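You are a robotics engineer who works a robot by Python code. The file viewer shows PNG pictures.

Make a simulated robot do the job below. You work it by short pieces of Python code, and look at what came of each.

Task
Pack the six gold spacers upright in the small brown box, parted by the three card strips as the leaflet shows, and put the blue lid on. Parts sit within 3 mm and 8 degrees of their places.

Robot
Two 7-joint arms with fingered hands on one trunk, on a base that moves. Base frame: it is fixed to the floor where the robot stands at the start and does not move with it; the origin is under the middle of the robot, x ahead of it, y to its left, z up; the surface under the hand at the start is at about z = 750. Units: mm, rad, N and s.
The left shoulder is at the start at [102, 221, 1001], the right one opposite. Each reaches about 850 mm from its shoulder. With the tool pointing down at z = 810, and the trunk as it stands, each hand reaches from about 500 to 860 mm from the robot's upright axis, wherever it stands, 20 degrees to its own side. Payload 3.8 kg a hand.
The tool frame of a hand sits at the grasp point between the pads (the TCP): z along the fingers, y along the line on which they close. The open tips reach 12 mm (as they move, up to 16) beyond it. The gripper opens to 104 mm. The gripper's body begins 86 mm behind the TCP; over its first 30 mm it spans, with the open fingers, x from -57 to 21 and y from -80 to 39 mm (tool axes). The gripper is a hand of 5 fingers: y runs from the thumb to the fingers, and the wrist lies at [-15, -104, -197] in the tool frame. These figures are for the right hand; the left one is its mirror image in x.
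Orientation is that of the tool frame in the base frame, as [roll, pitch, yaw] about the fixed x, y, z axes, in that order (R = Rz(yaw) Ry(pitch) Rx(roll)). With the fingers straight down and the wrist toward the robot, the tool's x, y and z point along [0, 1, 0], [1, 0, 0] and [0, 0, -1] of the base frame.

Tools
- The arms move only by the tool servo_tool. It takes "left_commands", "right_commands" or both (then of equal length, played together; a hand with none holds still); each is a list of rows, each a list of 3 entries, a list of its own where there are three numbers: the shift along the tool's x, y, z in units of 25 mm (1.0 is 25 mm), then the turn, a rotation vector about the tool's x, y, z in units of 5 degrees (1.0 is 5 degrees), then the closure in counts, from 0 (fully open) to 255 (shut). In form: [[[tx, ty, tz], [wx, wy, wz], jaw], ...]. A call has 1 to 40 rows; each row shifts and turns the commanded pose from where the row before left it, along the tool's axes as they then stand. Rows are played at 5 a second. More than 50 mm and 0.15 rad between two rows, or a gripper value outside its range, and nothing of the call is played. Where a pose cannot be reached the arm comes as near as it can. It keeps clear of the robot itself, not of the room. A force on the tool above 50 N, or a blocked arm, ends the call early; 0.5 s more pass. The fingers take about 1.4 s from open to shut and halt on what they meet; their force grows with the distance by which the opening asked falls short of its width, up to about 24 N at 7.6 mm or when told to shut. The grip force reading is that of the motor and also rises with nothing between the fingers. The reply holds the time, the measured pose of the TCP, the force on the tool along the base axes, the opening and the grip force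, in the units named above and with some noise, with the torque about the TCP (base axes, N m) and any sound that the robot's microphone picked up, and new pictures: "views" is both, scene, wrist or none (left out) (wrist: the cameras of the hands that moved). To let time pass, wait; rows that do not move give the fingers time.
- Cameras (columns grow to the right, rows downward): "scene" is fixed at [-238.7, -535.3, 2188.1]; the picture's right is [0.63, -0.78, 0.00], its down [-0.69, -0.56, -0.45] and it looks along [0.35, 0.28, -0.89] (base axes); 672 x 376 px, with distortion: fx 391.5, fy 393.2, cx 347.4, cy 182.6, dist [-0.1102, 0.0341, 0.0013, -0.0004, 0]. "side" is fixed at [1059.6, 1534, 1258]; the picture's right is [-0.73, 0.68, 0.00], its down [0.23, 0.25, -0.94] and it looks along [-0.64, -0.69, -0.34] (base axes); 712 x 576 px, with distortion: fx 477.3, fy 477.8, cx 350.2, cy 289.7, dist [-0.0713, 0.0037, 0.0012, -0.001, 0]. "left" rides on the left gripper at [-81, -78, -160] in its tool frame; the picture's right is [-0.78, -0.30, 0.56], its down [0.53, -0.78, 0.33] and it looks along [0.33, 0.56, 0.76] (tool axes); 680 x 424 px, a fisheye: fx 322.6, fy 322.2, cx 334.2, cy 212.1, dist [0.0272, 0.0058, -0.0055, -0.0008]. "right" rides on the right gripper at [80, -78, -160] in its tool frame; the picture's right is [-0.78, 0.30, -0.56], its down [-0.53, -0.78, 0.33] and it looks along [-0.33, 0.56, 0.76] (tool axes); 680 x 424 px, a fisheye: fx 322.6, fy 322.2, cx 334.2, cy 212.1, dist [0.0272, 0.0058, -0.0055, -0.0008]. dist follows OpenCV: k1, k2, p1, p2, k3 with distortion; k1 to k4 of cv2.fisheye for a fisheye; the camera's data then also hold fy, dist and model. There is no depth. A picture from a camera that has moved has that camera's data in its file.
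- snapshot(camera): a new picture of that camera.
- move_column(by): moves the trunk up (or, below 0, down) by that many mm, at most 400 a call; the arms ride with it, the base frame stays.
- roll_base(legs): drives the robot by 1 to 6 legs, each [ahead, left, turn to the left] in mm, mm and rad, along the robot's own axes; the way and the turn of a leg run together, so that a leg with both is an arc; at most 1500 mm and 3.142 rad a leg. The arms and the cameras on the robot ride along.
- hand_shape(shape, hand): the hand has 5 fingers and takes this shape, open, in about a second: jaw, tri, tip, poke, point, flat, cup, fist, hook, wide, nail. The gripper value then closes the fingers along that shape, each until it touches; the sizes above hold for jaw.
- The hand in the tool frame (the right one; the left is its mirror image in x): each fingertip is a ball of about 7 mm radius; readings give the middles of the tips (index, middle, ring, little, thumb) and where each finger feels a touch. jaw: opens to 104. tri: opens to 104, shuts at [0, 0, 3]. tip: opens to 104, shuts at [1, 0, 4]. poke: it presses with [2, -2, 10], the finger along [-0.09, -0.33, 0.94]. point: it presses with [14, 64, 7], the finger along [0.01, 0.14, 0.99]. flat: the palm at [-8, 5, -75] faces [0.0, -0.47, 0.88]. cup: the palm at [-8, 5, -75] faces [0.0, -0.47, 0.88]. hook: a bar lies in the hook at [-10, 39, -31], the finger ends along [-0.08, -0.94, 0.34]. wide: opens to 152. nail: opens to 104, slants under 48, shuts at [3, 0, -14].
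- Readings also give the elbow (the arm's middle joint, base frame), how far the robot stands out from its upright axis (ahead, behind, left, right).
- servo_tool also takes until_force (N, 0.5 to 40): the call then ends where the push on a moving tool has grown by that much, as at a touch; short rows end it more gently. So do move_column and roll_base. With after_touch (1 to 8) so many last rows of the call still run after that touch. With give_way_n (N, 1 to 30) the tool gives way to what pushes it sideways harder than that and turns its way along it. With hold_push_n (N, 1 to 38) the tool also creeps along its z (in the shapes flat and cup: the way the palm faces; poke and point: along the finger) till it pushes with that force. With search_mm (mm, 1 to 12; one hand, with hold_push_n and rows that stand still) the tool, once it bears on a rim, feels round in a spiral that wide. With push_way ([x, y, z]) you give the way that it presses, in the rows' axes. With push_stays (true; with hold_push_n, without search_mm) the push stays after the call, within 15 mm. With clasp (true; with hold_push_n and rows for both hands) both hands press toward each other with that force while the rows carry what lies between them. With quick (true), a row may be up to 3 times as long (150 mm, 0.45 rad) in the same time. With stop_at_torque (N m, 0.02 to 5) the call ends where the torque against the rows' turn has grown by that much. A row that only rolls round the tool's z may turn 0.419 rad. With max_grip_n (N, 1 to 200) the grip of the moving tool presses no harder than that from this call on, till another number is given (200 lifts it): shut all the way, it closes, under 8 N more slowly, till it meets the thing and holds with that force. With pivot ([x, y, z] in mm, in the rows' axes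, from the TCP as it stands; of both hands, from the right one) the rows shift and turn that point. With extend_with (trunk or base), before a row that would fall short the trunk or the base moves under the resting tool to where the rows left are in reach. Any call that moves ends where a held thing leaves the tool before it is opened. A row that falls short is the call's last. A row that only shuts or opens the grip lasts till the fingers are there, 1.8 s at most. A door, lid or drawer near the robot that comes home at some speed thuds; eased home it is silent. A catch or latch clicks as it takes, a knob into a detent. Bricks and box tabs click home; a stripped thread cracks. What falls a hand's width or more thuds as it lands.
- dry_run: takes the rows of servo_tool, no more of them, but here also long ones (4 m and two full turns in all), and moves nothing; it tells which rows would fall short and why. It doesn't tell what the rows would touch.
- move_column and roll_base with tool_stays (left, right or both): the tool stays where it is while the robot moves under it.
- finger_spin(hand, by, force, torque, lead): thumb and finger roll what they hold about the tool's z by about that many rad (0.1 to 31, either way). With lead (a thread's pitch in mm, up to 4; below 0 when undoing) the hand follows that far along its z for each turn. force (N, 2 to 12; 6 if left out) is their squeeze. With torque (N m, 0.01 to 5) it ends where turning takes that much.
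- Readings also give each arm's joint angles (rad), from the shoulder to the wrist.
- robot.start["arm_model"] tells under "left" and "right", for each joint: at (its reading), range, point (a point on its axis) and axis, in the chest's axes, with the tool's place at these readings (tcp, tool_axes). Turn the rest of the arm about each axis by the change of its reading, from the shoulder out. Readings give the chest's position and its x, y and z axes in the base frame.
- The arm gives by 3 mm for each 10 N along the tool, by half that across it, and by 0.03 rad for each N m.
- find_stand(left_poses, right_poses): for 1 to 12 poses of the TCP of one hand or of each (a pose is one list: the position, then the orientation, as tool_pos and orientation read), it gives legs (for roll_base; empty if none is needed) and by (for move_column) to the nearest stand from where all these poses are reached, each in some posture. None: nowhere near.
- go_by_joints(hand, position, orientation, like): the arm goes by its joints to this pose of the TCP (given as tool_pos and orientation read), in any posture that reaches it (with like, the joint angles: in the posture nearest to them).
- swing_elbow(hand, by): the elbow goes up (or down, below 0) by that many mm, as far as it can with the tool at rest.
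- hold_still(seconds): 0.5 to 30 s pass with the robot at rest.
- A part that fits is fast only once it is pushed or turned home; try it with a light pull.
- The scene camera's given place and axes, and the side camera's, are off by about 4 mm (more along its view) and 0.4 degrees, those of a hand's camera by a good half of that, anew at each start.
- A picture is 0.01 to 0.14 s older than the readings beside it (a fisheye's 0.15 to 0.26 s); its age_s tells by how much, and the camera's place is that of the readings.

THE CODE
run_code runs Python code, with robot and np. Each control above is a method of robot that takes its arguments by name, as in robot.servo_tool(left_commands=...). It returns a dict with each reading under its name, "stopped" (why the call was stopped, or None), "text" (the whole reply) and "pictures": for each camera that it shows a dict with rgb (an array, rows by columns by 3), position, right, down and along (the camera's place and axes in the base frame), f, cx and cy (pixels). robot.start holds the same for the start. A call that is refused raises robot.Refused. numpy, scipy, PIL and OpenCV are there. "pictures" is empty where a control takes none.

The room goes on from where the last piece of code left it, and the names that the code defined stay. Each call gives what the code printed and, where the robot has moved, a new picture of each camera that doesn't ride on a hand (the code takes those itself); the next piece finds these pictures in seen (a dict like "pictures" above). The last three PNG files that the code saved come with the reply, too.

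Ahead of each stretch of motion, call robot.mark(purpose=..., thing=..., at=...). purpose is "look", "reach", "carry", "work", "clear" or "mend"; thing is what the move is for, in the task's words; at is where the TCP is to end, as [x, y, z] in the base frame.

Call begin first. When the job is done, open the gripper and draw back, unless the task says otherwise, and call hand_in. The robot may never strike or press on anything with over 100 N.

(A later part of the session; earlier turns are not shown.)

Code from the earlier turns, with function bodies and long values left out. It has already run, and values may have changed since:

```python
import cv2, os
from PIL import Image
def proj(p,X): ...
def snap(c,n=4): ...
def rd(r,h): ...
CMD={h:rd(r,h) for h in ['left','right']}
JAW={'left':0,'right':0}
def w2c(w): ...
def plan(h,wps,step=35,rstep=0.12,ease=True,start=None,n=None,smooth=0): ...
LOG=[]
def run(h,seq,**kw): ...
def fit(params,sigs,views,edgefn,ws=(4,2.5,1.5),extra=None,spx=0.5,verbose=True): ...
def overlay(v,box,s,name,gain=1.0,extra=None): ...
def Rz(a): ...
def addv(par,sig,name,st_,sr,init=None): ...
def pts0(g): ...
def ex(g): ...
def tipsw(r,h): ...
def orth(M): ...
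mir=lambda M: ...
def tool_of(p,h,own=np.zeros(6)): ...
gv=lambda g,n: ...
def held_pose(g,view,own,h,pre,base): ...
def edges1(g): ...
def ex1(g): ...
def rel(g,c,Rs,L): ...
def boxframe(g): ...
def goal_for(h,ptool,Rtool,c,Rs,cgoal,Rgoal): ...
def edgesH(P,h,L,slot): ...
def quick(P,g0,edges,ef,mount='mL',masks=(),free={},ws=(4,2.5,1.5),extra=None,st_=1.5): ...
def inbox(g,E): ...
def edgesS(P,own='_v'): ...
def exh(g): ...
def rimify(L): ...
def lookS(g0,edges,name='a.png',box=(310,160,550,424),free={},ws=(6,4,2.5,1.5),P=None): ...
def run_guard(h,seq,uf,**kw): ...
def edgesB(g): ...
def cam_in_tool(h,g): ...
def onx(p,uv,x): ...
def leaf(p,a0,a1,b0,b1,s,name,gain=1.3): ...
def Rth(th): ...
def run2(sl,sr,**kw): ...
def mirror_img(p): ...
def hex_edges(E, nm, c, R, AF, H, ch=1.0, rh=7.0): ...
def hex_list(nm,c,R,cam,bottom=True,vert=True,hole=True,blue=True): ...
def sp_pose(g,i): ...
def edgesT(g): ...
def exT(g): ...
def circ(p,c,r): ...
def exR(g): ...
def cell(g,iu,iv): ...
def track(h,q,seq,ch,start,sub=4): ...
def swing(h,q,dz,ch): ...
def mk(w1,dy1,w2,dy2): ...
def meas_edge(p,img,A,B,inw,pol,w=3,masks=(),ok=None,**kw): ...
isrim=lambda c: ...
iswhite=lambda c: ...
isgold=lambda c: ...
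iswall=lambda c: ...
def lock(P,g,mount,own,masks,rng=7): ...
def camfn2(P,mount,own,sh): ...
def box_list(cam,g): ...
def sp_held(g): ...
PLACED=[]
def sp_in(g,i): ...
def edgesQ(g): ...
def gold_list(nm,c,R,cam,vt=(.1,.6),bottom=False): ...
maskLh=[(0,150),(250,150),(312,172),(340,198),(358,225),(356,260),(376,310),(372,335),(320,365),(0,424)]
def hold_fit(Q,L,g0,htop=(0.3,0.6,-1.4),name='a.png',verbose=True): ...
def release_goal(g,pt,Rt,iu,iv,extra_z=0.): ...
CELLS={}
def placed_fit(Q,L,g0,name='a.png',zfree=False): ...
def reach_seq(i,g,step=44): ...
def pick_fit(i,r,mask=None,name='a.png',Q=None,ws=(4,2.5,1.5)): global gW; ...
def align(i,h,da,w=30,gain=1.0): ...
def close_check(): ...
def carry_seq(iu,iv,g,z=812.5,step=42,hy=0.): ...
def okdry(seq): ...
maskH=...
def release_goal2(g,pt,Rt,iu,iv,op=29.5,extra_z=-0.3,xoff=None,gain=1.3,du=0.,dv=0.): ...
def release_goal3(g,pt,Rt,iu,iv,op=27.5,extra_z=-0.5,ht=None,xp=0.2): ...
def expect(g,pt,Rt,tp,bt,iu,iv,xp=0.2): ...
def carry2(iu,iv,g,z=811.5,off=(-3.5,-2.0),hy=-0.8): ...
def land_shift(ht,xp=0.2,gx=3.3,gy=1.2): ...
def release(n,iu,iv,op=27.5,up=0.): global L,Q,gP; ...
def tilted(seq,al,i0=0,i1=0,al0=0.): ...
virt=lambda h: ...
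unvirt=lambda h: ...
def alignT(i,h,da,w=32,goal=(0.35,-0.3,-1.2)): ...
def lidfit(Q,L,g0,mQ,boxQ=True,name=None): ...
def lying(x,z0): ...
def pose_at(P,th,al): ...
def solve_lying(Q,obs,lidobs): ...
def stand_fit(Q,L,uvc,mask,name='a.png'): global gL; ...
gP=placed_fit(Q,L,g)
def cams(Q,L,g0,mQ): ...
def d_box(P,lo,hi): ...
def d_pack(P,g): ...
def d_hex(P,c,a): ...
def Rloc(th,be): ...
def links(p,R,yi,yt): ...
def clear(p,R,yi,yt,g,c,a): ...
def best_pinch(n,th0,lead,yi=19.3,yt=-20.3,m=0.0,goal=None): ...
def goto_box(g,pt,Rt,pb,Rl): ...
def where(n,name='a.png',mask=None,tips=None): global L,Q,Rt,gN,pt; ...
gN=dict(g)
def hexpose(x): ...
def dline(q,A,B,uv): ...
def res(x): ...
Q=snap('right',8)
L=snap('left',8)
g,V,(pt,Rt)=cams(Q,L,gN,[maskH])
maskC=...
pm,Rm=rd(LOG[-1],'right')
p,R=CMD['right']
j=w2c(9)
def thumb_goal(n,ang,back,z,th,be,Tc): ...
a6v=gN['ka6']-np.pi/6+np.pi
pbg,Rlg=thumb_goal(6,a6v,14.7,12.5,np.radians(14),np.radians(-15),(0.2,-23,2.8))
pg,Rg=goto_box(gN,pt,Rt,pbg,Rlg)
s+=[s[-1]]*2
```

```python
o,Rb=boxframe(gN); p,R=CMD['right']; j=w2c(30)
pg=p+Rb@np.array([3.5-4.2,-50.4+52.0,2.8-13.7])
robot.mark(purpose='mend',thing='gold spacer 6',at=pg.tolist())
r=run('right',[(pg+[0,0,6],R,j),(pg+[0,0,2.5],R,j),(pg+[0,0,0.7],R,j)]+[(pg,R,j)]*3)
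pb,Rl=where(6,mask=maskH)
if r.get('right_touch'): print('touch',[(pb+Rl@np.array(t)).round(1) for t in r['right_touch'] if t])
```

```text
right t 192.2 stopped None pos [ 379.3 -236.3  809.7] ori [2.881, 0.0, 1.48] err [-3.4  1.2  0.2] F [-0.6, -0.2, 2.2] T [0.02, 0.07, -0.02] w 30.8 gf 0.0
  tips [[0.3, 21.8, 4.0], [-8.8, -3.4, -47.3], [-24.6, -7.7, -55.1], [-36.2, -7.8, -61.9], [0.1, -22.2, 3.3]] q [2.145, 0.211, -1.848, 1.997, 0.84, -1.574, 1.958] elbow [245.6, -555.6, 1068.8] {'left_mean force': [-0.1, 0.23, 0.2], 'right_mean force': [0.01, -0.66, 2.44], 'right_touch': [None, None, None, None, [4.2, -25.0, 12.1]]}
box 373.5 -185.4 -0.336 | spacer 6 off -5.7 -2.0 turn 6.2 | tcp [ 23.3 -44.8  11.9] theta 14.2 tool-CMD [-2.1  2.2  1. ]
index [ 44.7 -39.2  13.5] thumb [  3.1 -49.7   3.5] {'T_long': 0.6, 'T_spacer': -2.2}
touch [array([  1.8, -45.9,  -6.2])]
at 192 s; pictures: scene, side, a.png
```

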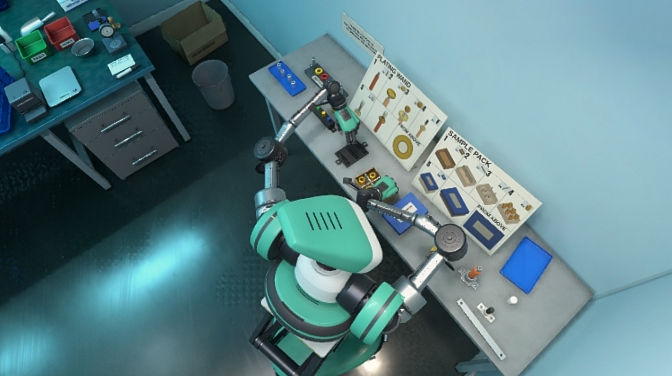

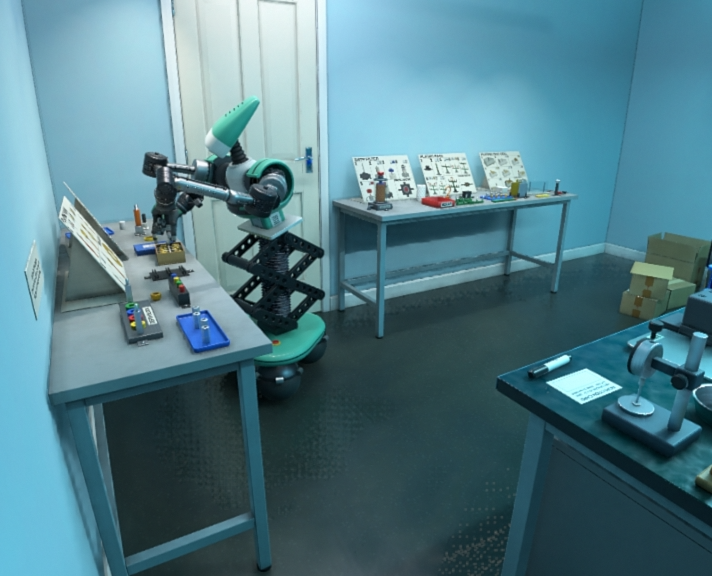

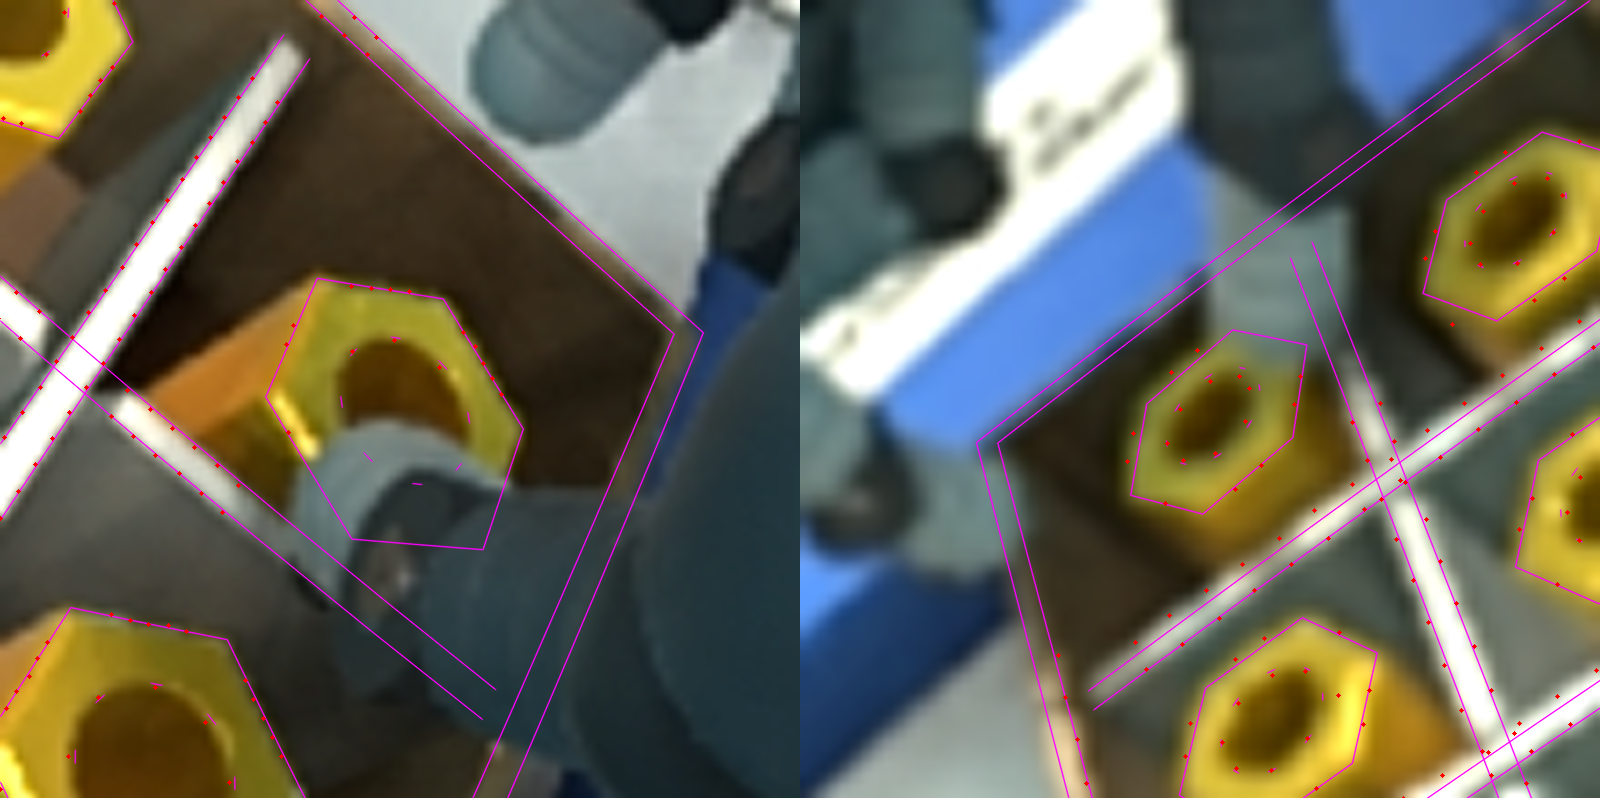

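```python
o,Rb=boxframe(gN); p,R=CMD['right']; mv=Rb@np.array([5.0,1.3,-1.3])
robot.mark(purpose='mend',thing='gold spacer 6',at=(p+mv).tolist())
r=run('right',[(p+mv*[f,f,min(1,2*f)],R,j) for f in (.25,.5,.75,1,1,1,1)])
pb,Rl=where(6,mask=maskH); print('force in box',(Rb.T@np.array(r['right_mean force'])).round(2))
if r.get('right_touch'): print('touch',[(pb+Rl@np.array(t)).round(1) for t in r['right_touch'] if t])
```

```text
right t 194.1 stopped None pos [ 384.4 -237.   810.5] ori [2.883, -0.002, 1.482] err [-3.5  0.9  2.3] F [-2.8, -0.7, 8.2] T [0.01, 0.23, 0.01] w 30.0 gf 0.1
  tips [[0.3, 21.8, 4.0], [-8.8, -3.4, -47.3], [-24.6, -7.7, -55.1], [-36.2, -7.8, -61.9], [0.3, -23.9, 2.5]] q [2.142, 0.216, -1.845, 1.983, 0.84, -1.56, 1.943] elbow [251.8, -554.9, 1066.9] {'left_mean force': [0.0, 0.16, 0.03], 'right_mean force': [-2.28, -0.46, 7.95], 'right_touch': [None, None, None, None, [3.3, -26.6, 11.8]]}
box 373.5 -185.2 -0.336 | spacer 6 off -5.4 -2.1 turn 7.4 | tcp [ 27.1 -43.6  12.4] theta 14.1 tool-CMD [-3.1  2.6  2.9]
index [ 48.6 -38.1  13.9] thumb [  5.3 -48.9   3.7] {'T_long': 0.8, 'T_spacer': -2.2}
force in box [-2.   -1.19  7.95]
touch [array([  4.2, -46. ,  -5.7])]
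at 194 s; pictures: scene, side, a.png
```

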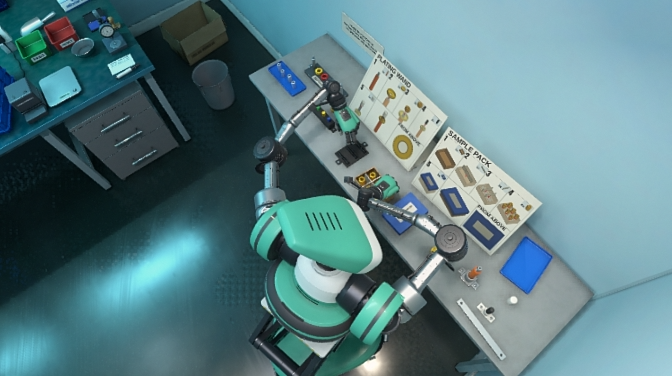

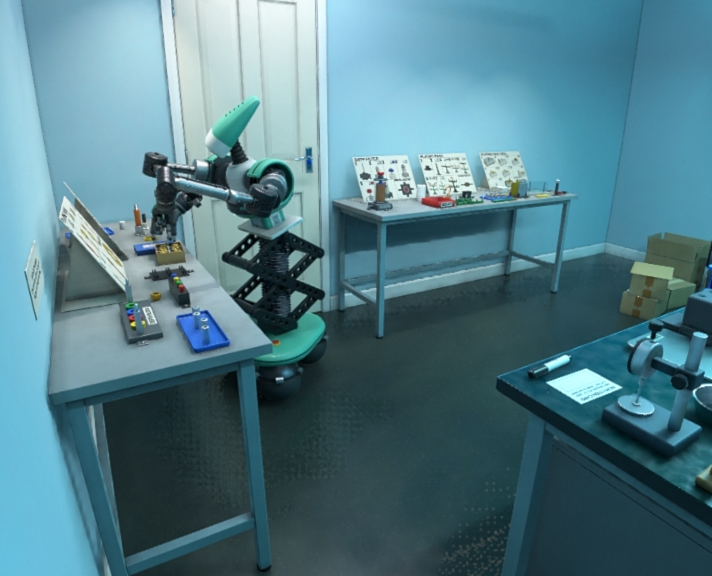

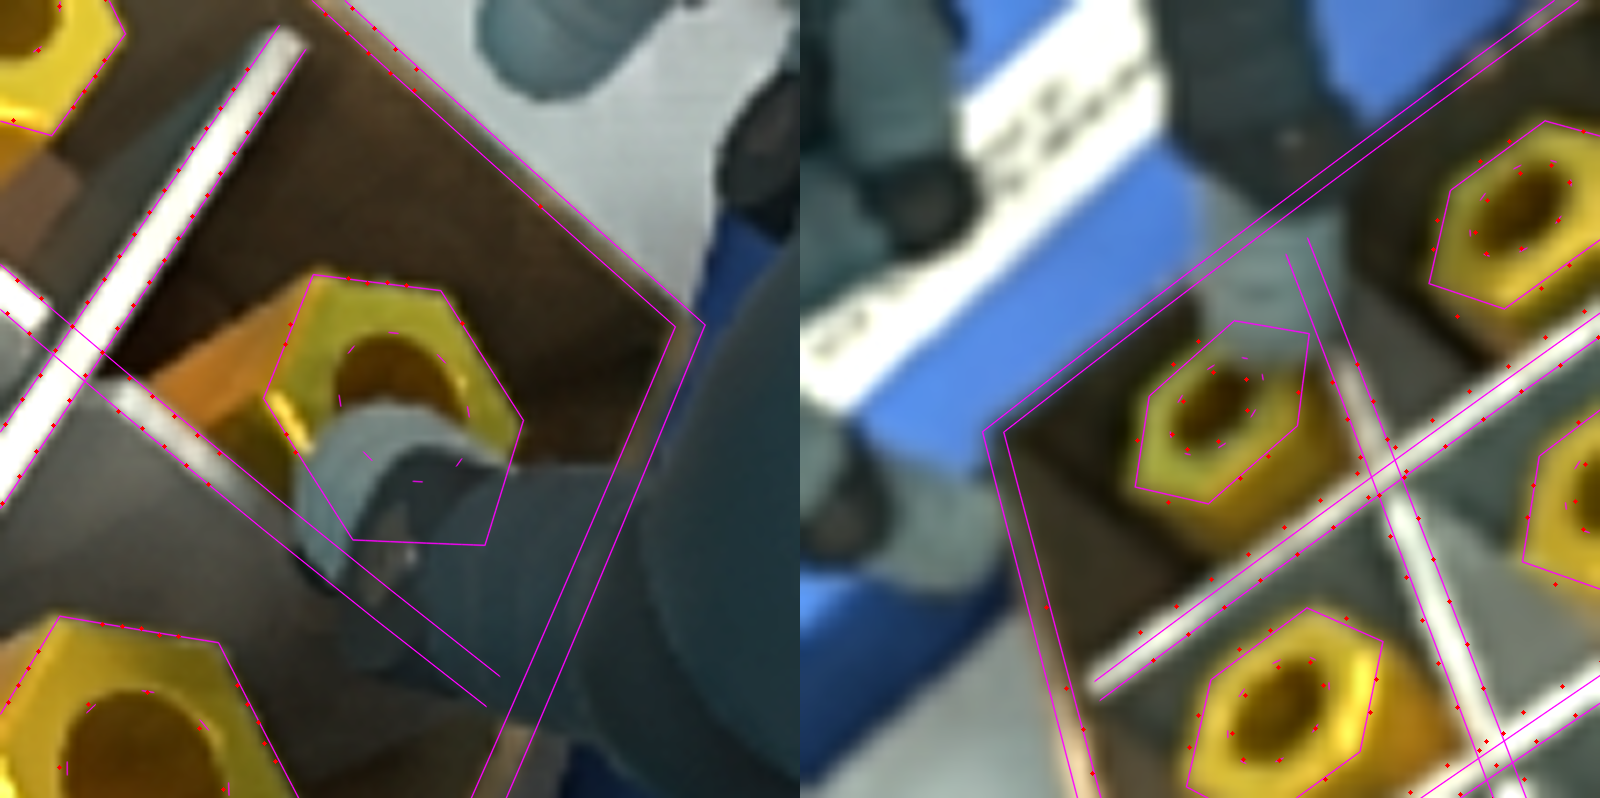

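```python
o,Rb=boxframe(gN); p,R=CMD['right']; mv=Rb@np.array([4.0,0.8,0.2])
robot.mark(purpose='mend',thing='gold spacer 6',at=(p+mv).tolist())
r=run('right',[(p+mv*f,R,j) for f in (.33,.67,1,1,1,1)])
pb,Rl=where(6,mask=maskH); print('force in box',(Rb.T@np.array(r['right_mean force'])).round(2))
if r.get('right_touch'): print('touch',[(pb+Rl@np.array(t)).round(1) for t in r['right_touch'] if t])
```

```text
right t 195.4 stopped None pos [ 387.3 -237.9  810.8] ori [2.882, 0.0, 1.48] err [-4.6  0.6  2.4] F [-2.0, 0.5, 4.8] T [-0.01, 0.11, -0.03] w 31.3 gf 0.0
  tips [[0.3, 21.8, 4.0], [-8.8, -3.4, -47.3], [-24.6, -7.7, -55.1], [-36.2, -7.8, -61.9], [1.0, -22.9, 3.2]] q [2.14, 0.22, -1.848, 1.976, 0.834, -1.555, 1.936] elbow [246.2, -555.5, 1066.6] {'left_mean force': [-0.02, 0.03, -0.03], 'right_mean force': [-1.49, 0.4, 4.79], 'right_touch': [None, None, None, None, [-0.9, -24.9, 9.7]]}
box 373.8 -185.3 -0.336 | spacer 6 off -6.7 -2.1 turn 10.0 | tcp [ 30.3 -43.7  11.8] theta 14.1 tool-CMD [-3.8  2.   2. ]
index [ 51.8 -38.2  13.3] thumb [  9.5 -48.7   3.3] {'T_long': 2.9, 'T_spacer': -2.6}
force in box [-1.54 -0.11  4.79]
touch [array([  9.6, -49.8,  -3.9])]
at 195 s; pictures: scene, side, a.png
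```

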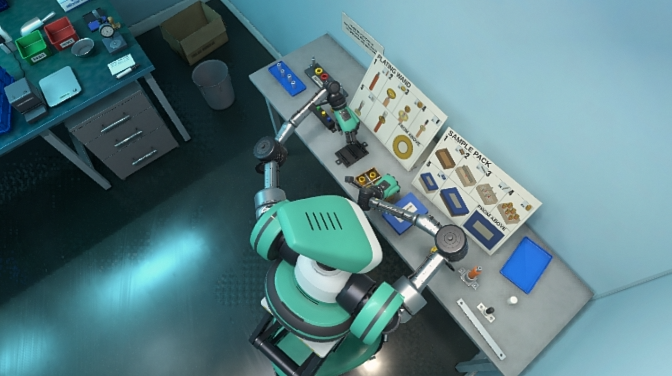

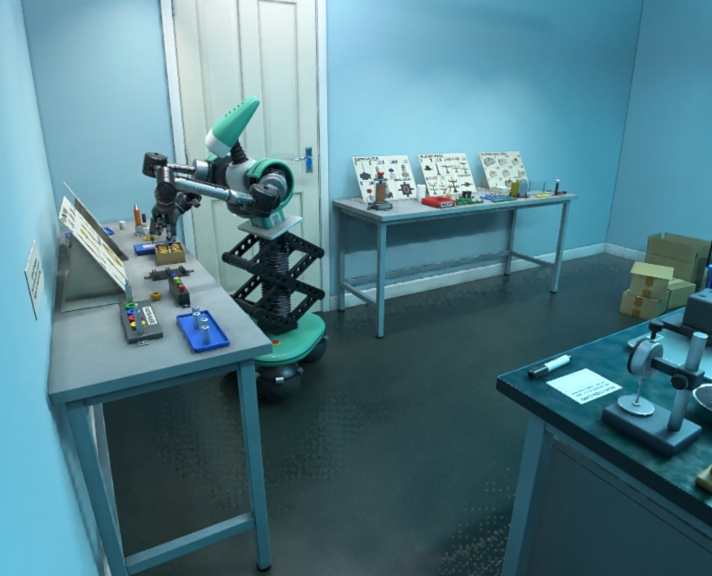

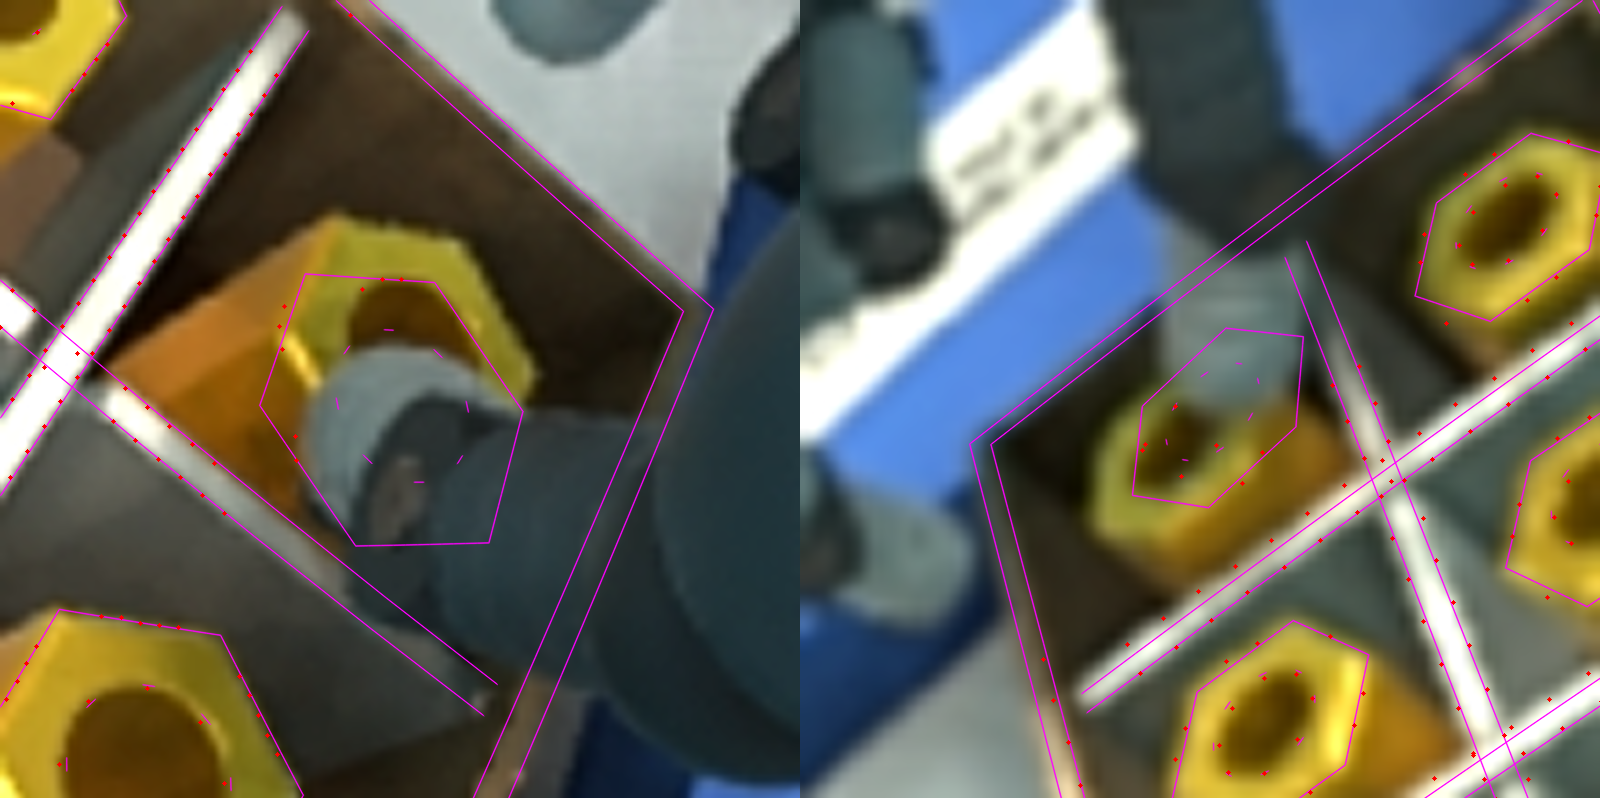

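```python
def tilt_fit(n,init,mask,name='a.png',new=True):
    global Q,L,pt,Rt
    if new: Q=snap('right',8); L=snap('left',8)
    par=dict(gN); sg=dict(bx=1.5,by=1.5,ba=.015,Lu=.5,La=.006,Cv=.5,Dv=.5); addv(par,sg,'_v',1.5,.0015); addv(par,sg,'_w',1.5,.0015)
    par.update(qu=init[0],qv=init[1],qz=-1.6,qru=0.,qrv=0.,qa=init[2]); sg.update(qu=2,qv=2,qz=1.5,qru=.08,qrv=.08,qa=.08)
    c,Rs=sp_held(par); V=[]
    for P,m,own,mk_ in [(Q,'mR','_v',mask),(L,'mL','_w',maskLh)]:
        sh=lock(P,par,m,own,[mk_]); V.append(dict(p=P,cam=camfn2(P,m,own,sh),masks=[mk_],sh=sh,edges=box_list(P['position'],par)+sum([gold_list('k%d'%i,*sp_in(par,i),P['position'],vt=None) for i in PLACED if i!=n],[])+gold_list('q',c,Rs,P['position'],vt=(.05,.6))))
    g=fit(par,sg,V,edgesQ,ws=(3.5,2.5,1.5),verbose=False,extra=lambda g:[(g['qz']+1.6-12.5*np.sqrt(g['qru']**2+g['qrv']**2+1e-6))/0.7])
    pt,Rt=tool_of(Q,'right',gv(g,'_v')+np.r_[V[0]['sh'],0,0,0]); o,Rb=boxframe(g); c,Rs=sp_held(g); tp=Rb.T@(c-o); bt=Rb.T@(c-Rs[:,2]*39.1-o)
    print('top',tp.round(1),'foot',bt.round(1),'tilt',np.degrees([g['qru'],g['qrv']]).round(1),'turn',round(np.degrees(g['qa'])-30,1),'tcp',(Rb.T@(pt-o)).round(1),'strips',round(g['Lu'],1),round(g['La'],3),round(g['Cv'],1),round(g['Dv'],1))
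    ims=[]
    for v in V:
        cc=proj(v['q'],c); hw=55 if v is V[0] else 36; lo=(cc-hw).astype(int)
        overlay(v,(lo[0],lo[1],lo[0]+2*hw,lo[1]+2*hw),800/(2*hw),'t1.png',1.5 if v is V[0] else 1.2); ims.append(np.array(Image.open('t1.png'))[:798]); os.remove('t1.png')
    Image.fromarray(np.hstack(ims)).save(name)
    return g,tp,bt
maskT=[(323,240),(334,222),(345,205),(360,190),(420,150),(680,150),(680,424),(480,424),(447,335),(370,362),(340,350),(304,336),(297,310),(304,296),(318,293),(334,300),(348,302),(358,275),(356,255),(345,256),(330,256)]
gT,tp,bt=tilt_fit(6,(22.5,-48.3,np.radians(35)),maskT,new=False)
```

```text
top [ 22.5 -47.9  -1.7] foot [ 22.9 -47.5 -40.8] tilt [ 0.6 -0.5] turn 5.4 tcp [ 30.3 -43.7  11.8] strips 0.7 0.005 -23.9 22.7
at 195 s; pictures: a.png
```

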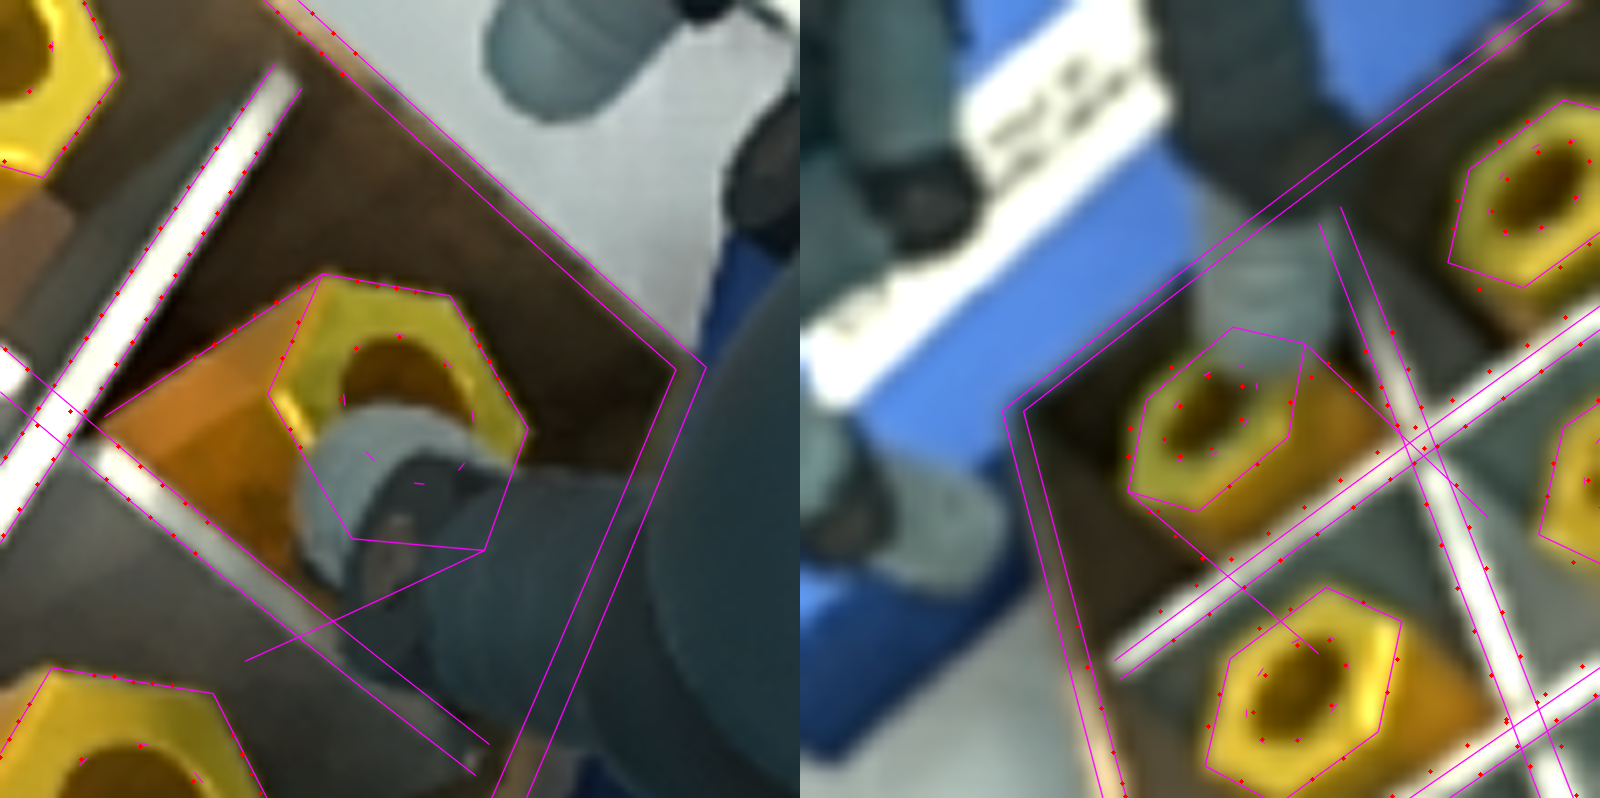

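```python
def stroke(mvb,dth,fs=(.33,.67,1,1,1),Tc=(0.3,-24.5,9.7)):
    o,Rb=boxframe(gN); p,R=CMD['right']; P0=p+R@np.array(Tc); s=[]
    for f in fs:
        R2=Rz(dth*f)@R; s.append((P0+f*(Rb@np.array(mvb))-R2@np.array(Tc),R2,JAW['right']))
    robot.mark(purpose='mend',thing=THING,at=s[-1][0].tolist())
    r=run('right',s); print('force in box',(Rb.T@np.array(r['right_mean force'])).round(2)); return r
THING='gold spacer 6'; gN.update(ku6=22.6,kv6=-47.8,La=gT['La'],Lu=gT['Lu'])
r=stroke((0.9,1.2,0),np.radians(-5))
gT,tp,bt=tilt_fit(6,(23.2,-47.5,np.radians(33)),maskT)
```

```text
right t 196.9 stopped None pos [ 389.7 -239.   810. ] ori [2.882, 0.0, 1.391] err [-3.2  0.5  1.6] F [-1.9, -0.4, 6.5] T [0.04, 0.16, 0.01] w 29.6 gf 0.0
  tips [[0.3, 21.8, 4.0], [-8.8, -3.4, -47.3], [-24.6, -7.7, -55.1], [-36.2, -7.8, -61.9], [0.2, -21.2, 3.2]] q [2.126, 0.18, -1.836, 1.932, 0.859, -1.627, 1.984] elbow [251.7, -544.5, 1061.8] {'left_mean force': [0.15, -0.22, 0.53], 'right_mean force': [-1.96, 0.22, 5.85], 'right_touch': [None, None, None, None, [-1.1, -22.4, 11.1]]}
force in box [-1.92 -0.44  5.85]
top [ 24.5 -47.7  -1.5] foot [ 24.7 -47.3 -40.6] tilt [ 0.6 -0.3] turn 4.9 tcp [ 32.4 -44.4  11.3] strips 0.7 0.004 -23.9 22.6
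at 197 s; pictures: scene, side, a.png
```

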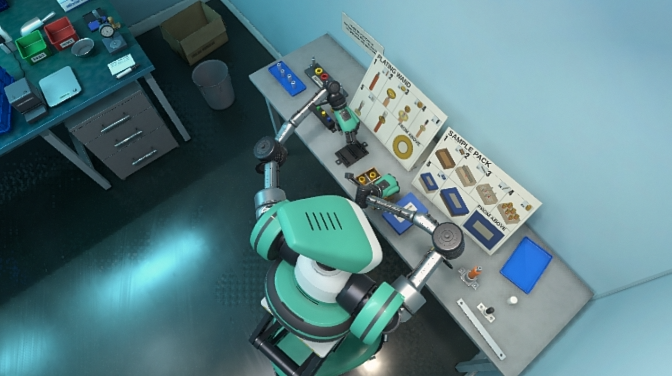

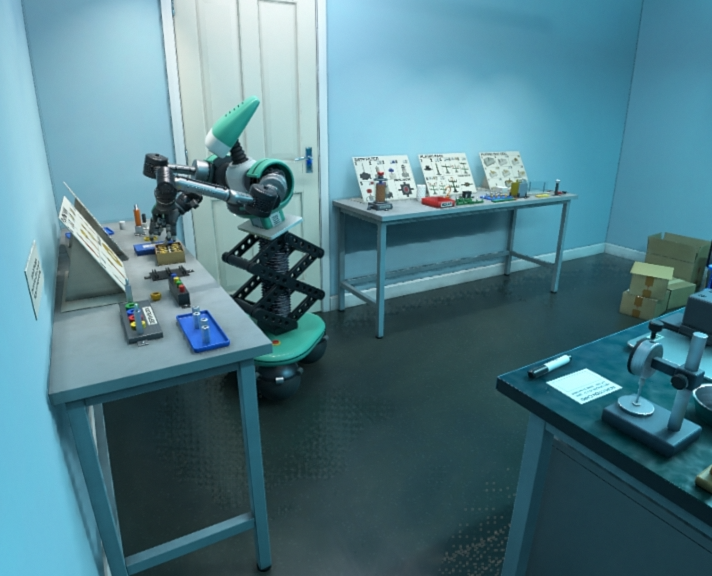

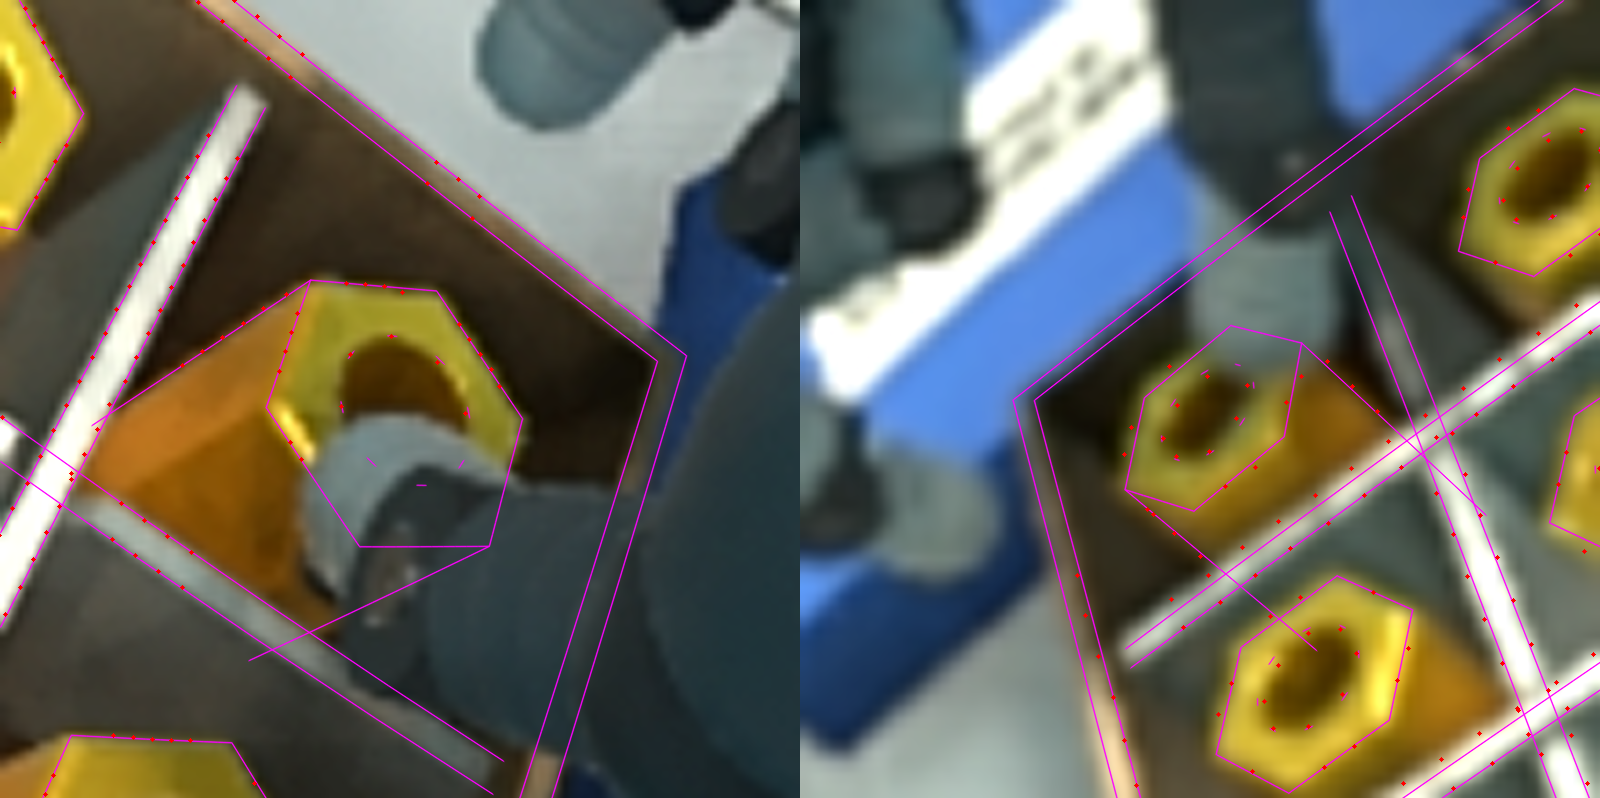

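```python
gN.update(ku6=24.6,kv6=-47.6,ka6=np.radians(35.3),La=gT['La'],Lu=gT['Lu'],bx=gT['bx'],by=gT['by'],ba=gT['ba'])
o,Rb=boxframe(gN); p,R=CMD['right']; r=LOG[-1]; ch=(np.array(r['chest position']),np.array(r['chest axes']))
c1=np.array([gN['ku1'],gN['kv1']]); n150=np.array([-0.866,0.5]); t150=np.array([0.5,0.866])
def seq1(thd,bed,out):
    Rl=Rloc(np.radians(thd),np.radians(bed)); Tb=np.r_[c1+n150*(11.83+out)+t150*3,13.5]; pbg=Tb-Rl@np.array([0.2,-23,2.8])
    pg=p+(o+Rb@pbg-pt)+[0,0,1.7]; Rg=Rb@Rl
    back=Rb@np.array([-0.8,0,0])
    s=[(p+back+[0,0,z],R,JAW['right']) for z in (2.5,7,14)]
    s+=plan('right',[(pg+[0,0,7],Rg,None),(pg,Rg,None)],step=24,rstep=0.13,start=s[-1][:2]); return s+[s[-1]]*2
for thd,bed in [(-30,-15),(-25,-12),(-15,-12)]:
    s=seq1(thd,bed,0.6); tr=track('right',r['right_joint angles'],s,ch,CMD['right']); print(thd,bed,len(s),tr[-1][0].round(2),tr[-1][1].round(0),okdry(s))
```

```text
right hand would fall short: row 10 (row 10: joint 2, 6 at its end (1 is at the shoulder); short by 13.0 mm and 0.07 rad; no clear posture reaches the last pose from here; it does with the base 71.0 mm ahead and 71.0 to the left; it does with the tool turned by [0.192, 0.175, 0.0] rad about the base axes; with extend_with the robot looks for a place from which the rows are in reach)
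-30 -15 13 [ 2.01 -0.51 -1.75  0.98  1.08 -2.03  2.2 ] [ 203. -351. 1024.] False
-25 -12 12 [ 2.02 -0.44 -1.73  1.08  1.09 -1.97  2.17] [ 214. -368. 1029.] True
-15 -12 12 [ 2.04 -0.36 -1.74  1.23  1.05 -1.89  2.1 ] [ 224. -388. 1036.] True
at 197 s; pictures: scene, side
```

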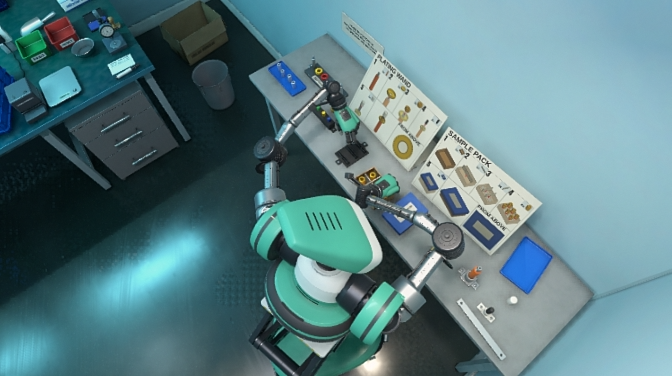

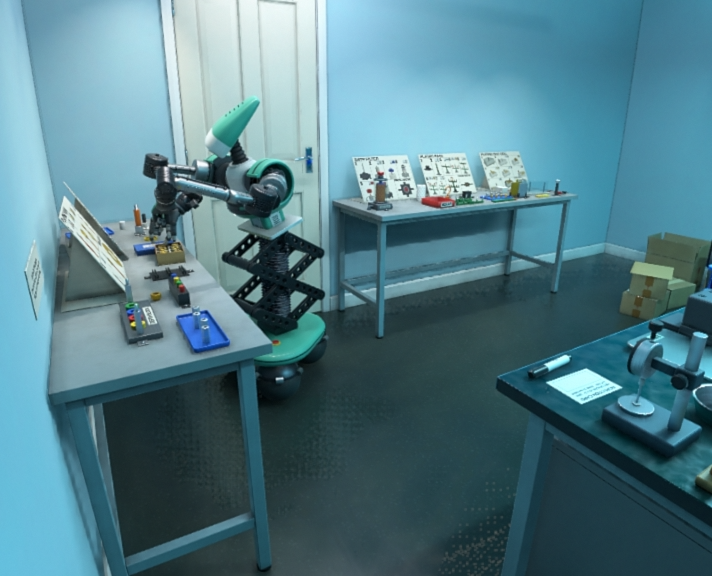

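```python
s=seq1(-15,-11,1.0); assert okdry(s)
robot.mark(purpose='mend',thing='gold spacer 1',at=s[-1][0].tolist())
r=run('right',s)
gP.update({k:gN[k] for k in ['La','Lu','ku6','kv6','ka6']})
pb,Rl=where(1,mask=maskT)
for i in PLACED: print(i,CELLS[i],'off',round(gN['ku%d'%i]-23.6*CELLS[i][0],1),round(gN['kv%d'%i]-47*CELLS[i][1],1),'turn',round(np.degrees(gN['ka%d'%i])-30,1))
```

```text
right t 199.3 stopped None pos [ 379.1 -131.7  817.4] ori [2.952, 0.002, 0.977] err [-3.3 -0.6 -2. ] F [0.6, 0.2, -0.2] T [-0.01, 0.0, -0.02] w 29.7 gf 0.1
  tips [[0.3, 21.8, 4.0], [-8.8, -3.4, -47.3], [-24.6, -7.7, -55.1], [-36.2, -7.8, -61.9], [0.4, -24.3, 3.0]] q [1.95, -0.344, -1.656, 1.239, 0.937, -1.943, 2.056] elbow [226.8, -392.7, 1014.3] {'left_mean force': [0.26, -0.41, -0.4], 'right_mean force': [-0.4, 0.12, -0.54]}
box 374.1 -185.7 -0.334 | spacer 1 off -1.3 4.4 turn 0.4 | tcp [-13.   52.1  20.1] theta -14.8 tool-CMD [-3.5 -1.2 -0.7]
index [ 8.5 46.5 20.1] thumb [-35.5  58.2  12.8] {}
1 (-1, 1) off -1.3 4.4 turn 0.4
2 (-1, 0) off 1.3 1.8 turn -1.0
3 (-1, -1) off -1.0 1.7 turn 0.5
4 (1, 1) off -0.7 -2.3 turn -2.3
5 (1, 0) off -0.9 0.3 turn 2.0
6 (1, -1) off 1.0 -0.6 turn 5.1
at 199 s; pictures: scene, side, a.png
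```

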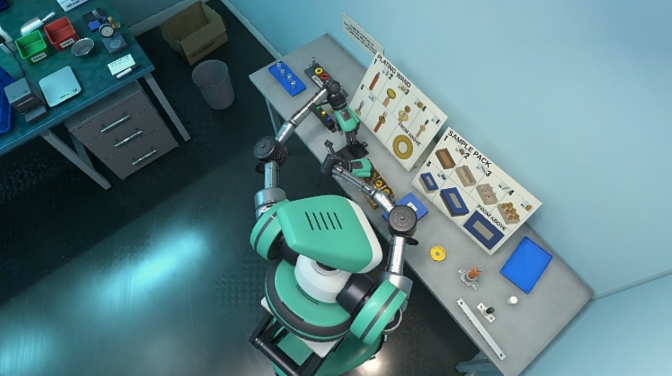

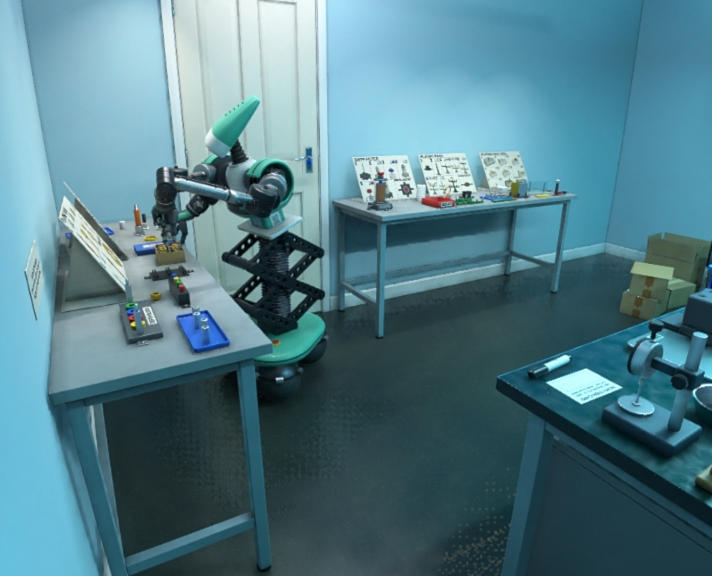

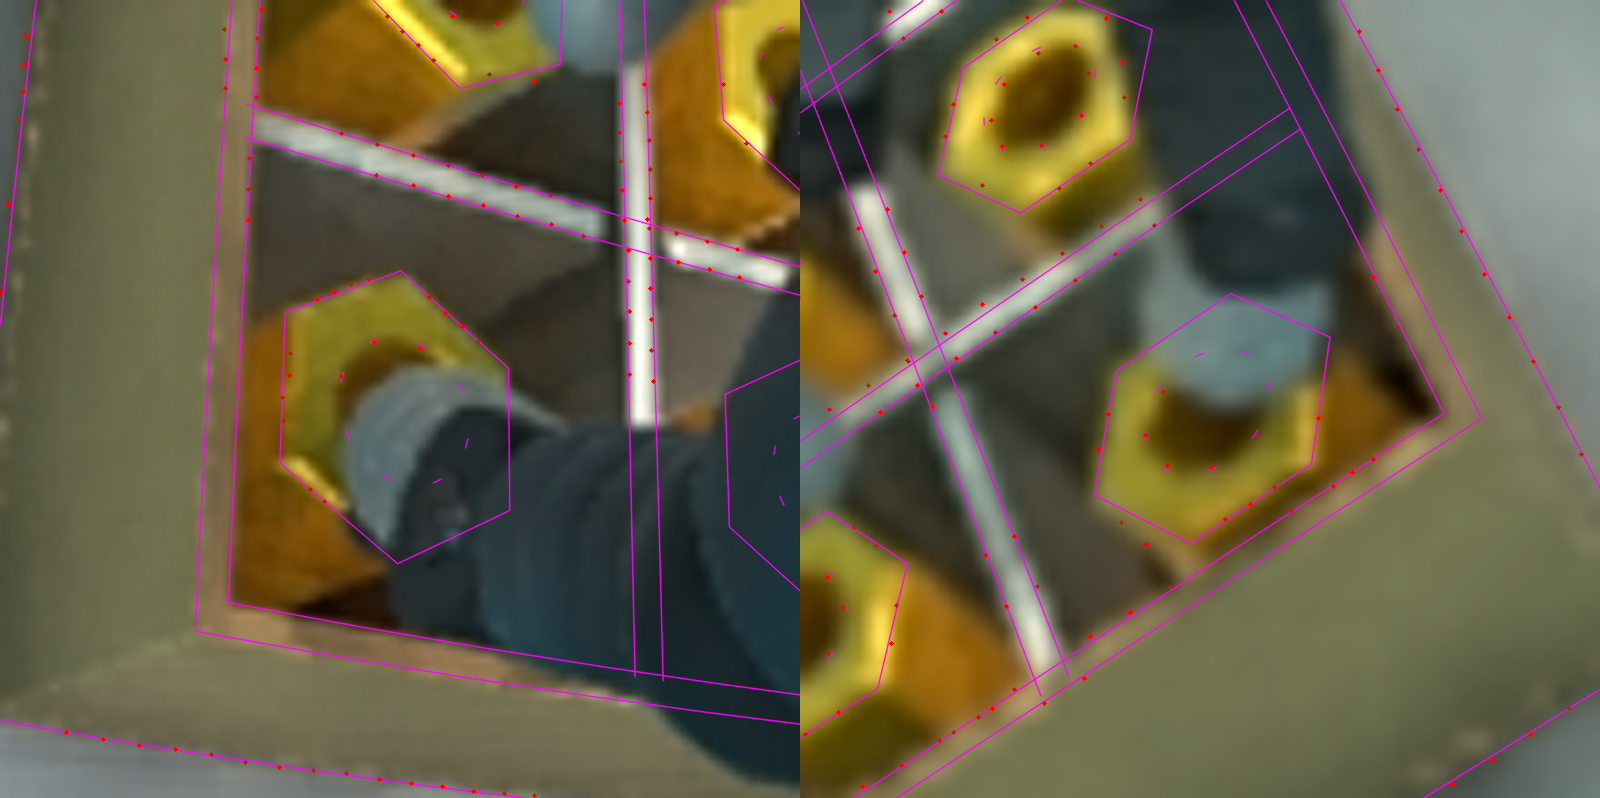

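```python
o,Rb=boxframe(gN); p,R=CMD['right']; THING='gold spacer 1'
pg=p+Rb@np.array([0.4,2.1,2.8-12.8])
robot.mark(purpose='mend',thing=THING,at=pg.tolist())
r=run('right',[(pg+[0,0,5.5],R,j),(pg+[0,0,2.3],R,j),(pg+[0,0,0.6],R,j)]+[(pg,R,j)]*3)
pb,Rl=where(1,mask=maskT); print('force in box',(Rb.T@np.array(r['right_mean force'])).round(2))
if r.get('right_touch'): print('touch',[(pb+Rl@np.array(t)).round(1) for t in r['right_touch'] if t])
```

```text
right t 201.0 stopped None pos [ 380.6 -128.9  807.4] ori [2.956, 0.002, 0.978] err [-2.9  0.3 -2. ] F [0.4, -0.2, 0.4] T [0.01, 0.05, 0.01] w 32.8 gf 0.0
  tips [[0.3, 21.8, 4.0], [-8.8, -3.4, -47.3], [-24.6, -7.7, -55.1], [-36.2, -7.8, -61.9], [-0.2, -23.5, 1.6]] q [1.93, -0.354, -1.67, 1.22, 0.925, -1.929, 2.059] elbow [228.2, -387.1, 1010.9] {'left_mean force': [0.11, 0.02, 0.07], 'right_mean force': [-0.14, 0.06, 0.87], 'right_touch': [None, None, None, None, [-1.2, -21.8, 10.2]]}
box 373.7 -186.1 -0.337 | spacer 1 off -1.2 4.2 turn -1.5 | tcp [-12.2  55.1   9.6] theta -14.6 tool-CMD [-3.  -0.9 -1.1]
index [ 9.3 49.6  9.6] thumb [-34.   61.    2.6] {'T_end': 0.8, 'T_spacer': -3.2}
force in box [-0.15  0.01  0.87]
touch [array([-31.4,  58.8,  -4.4])]
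at 201 s; pictures: scene, side, a.png
```

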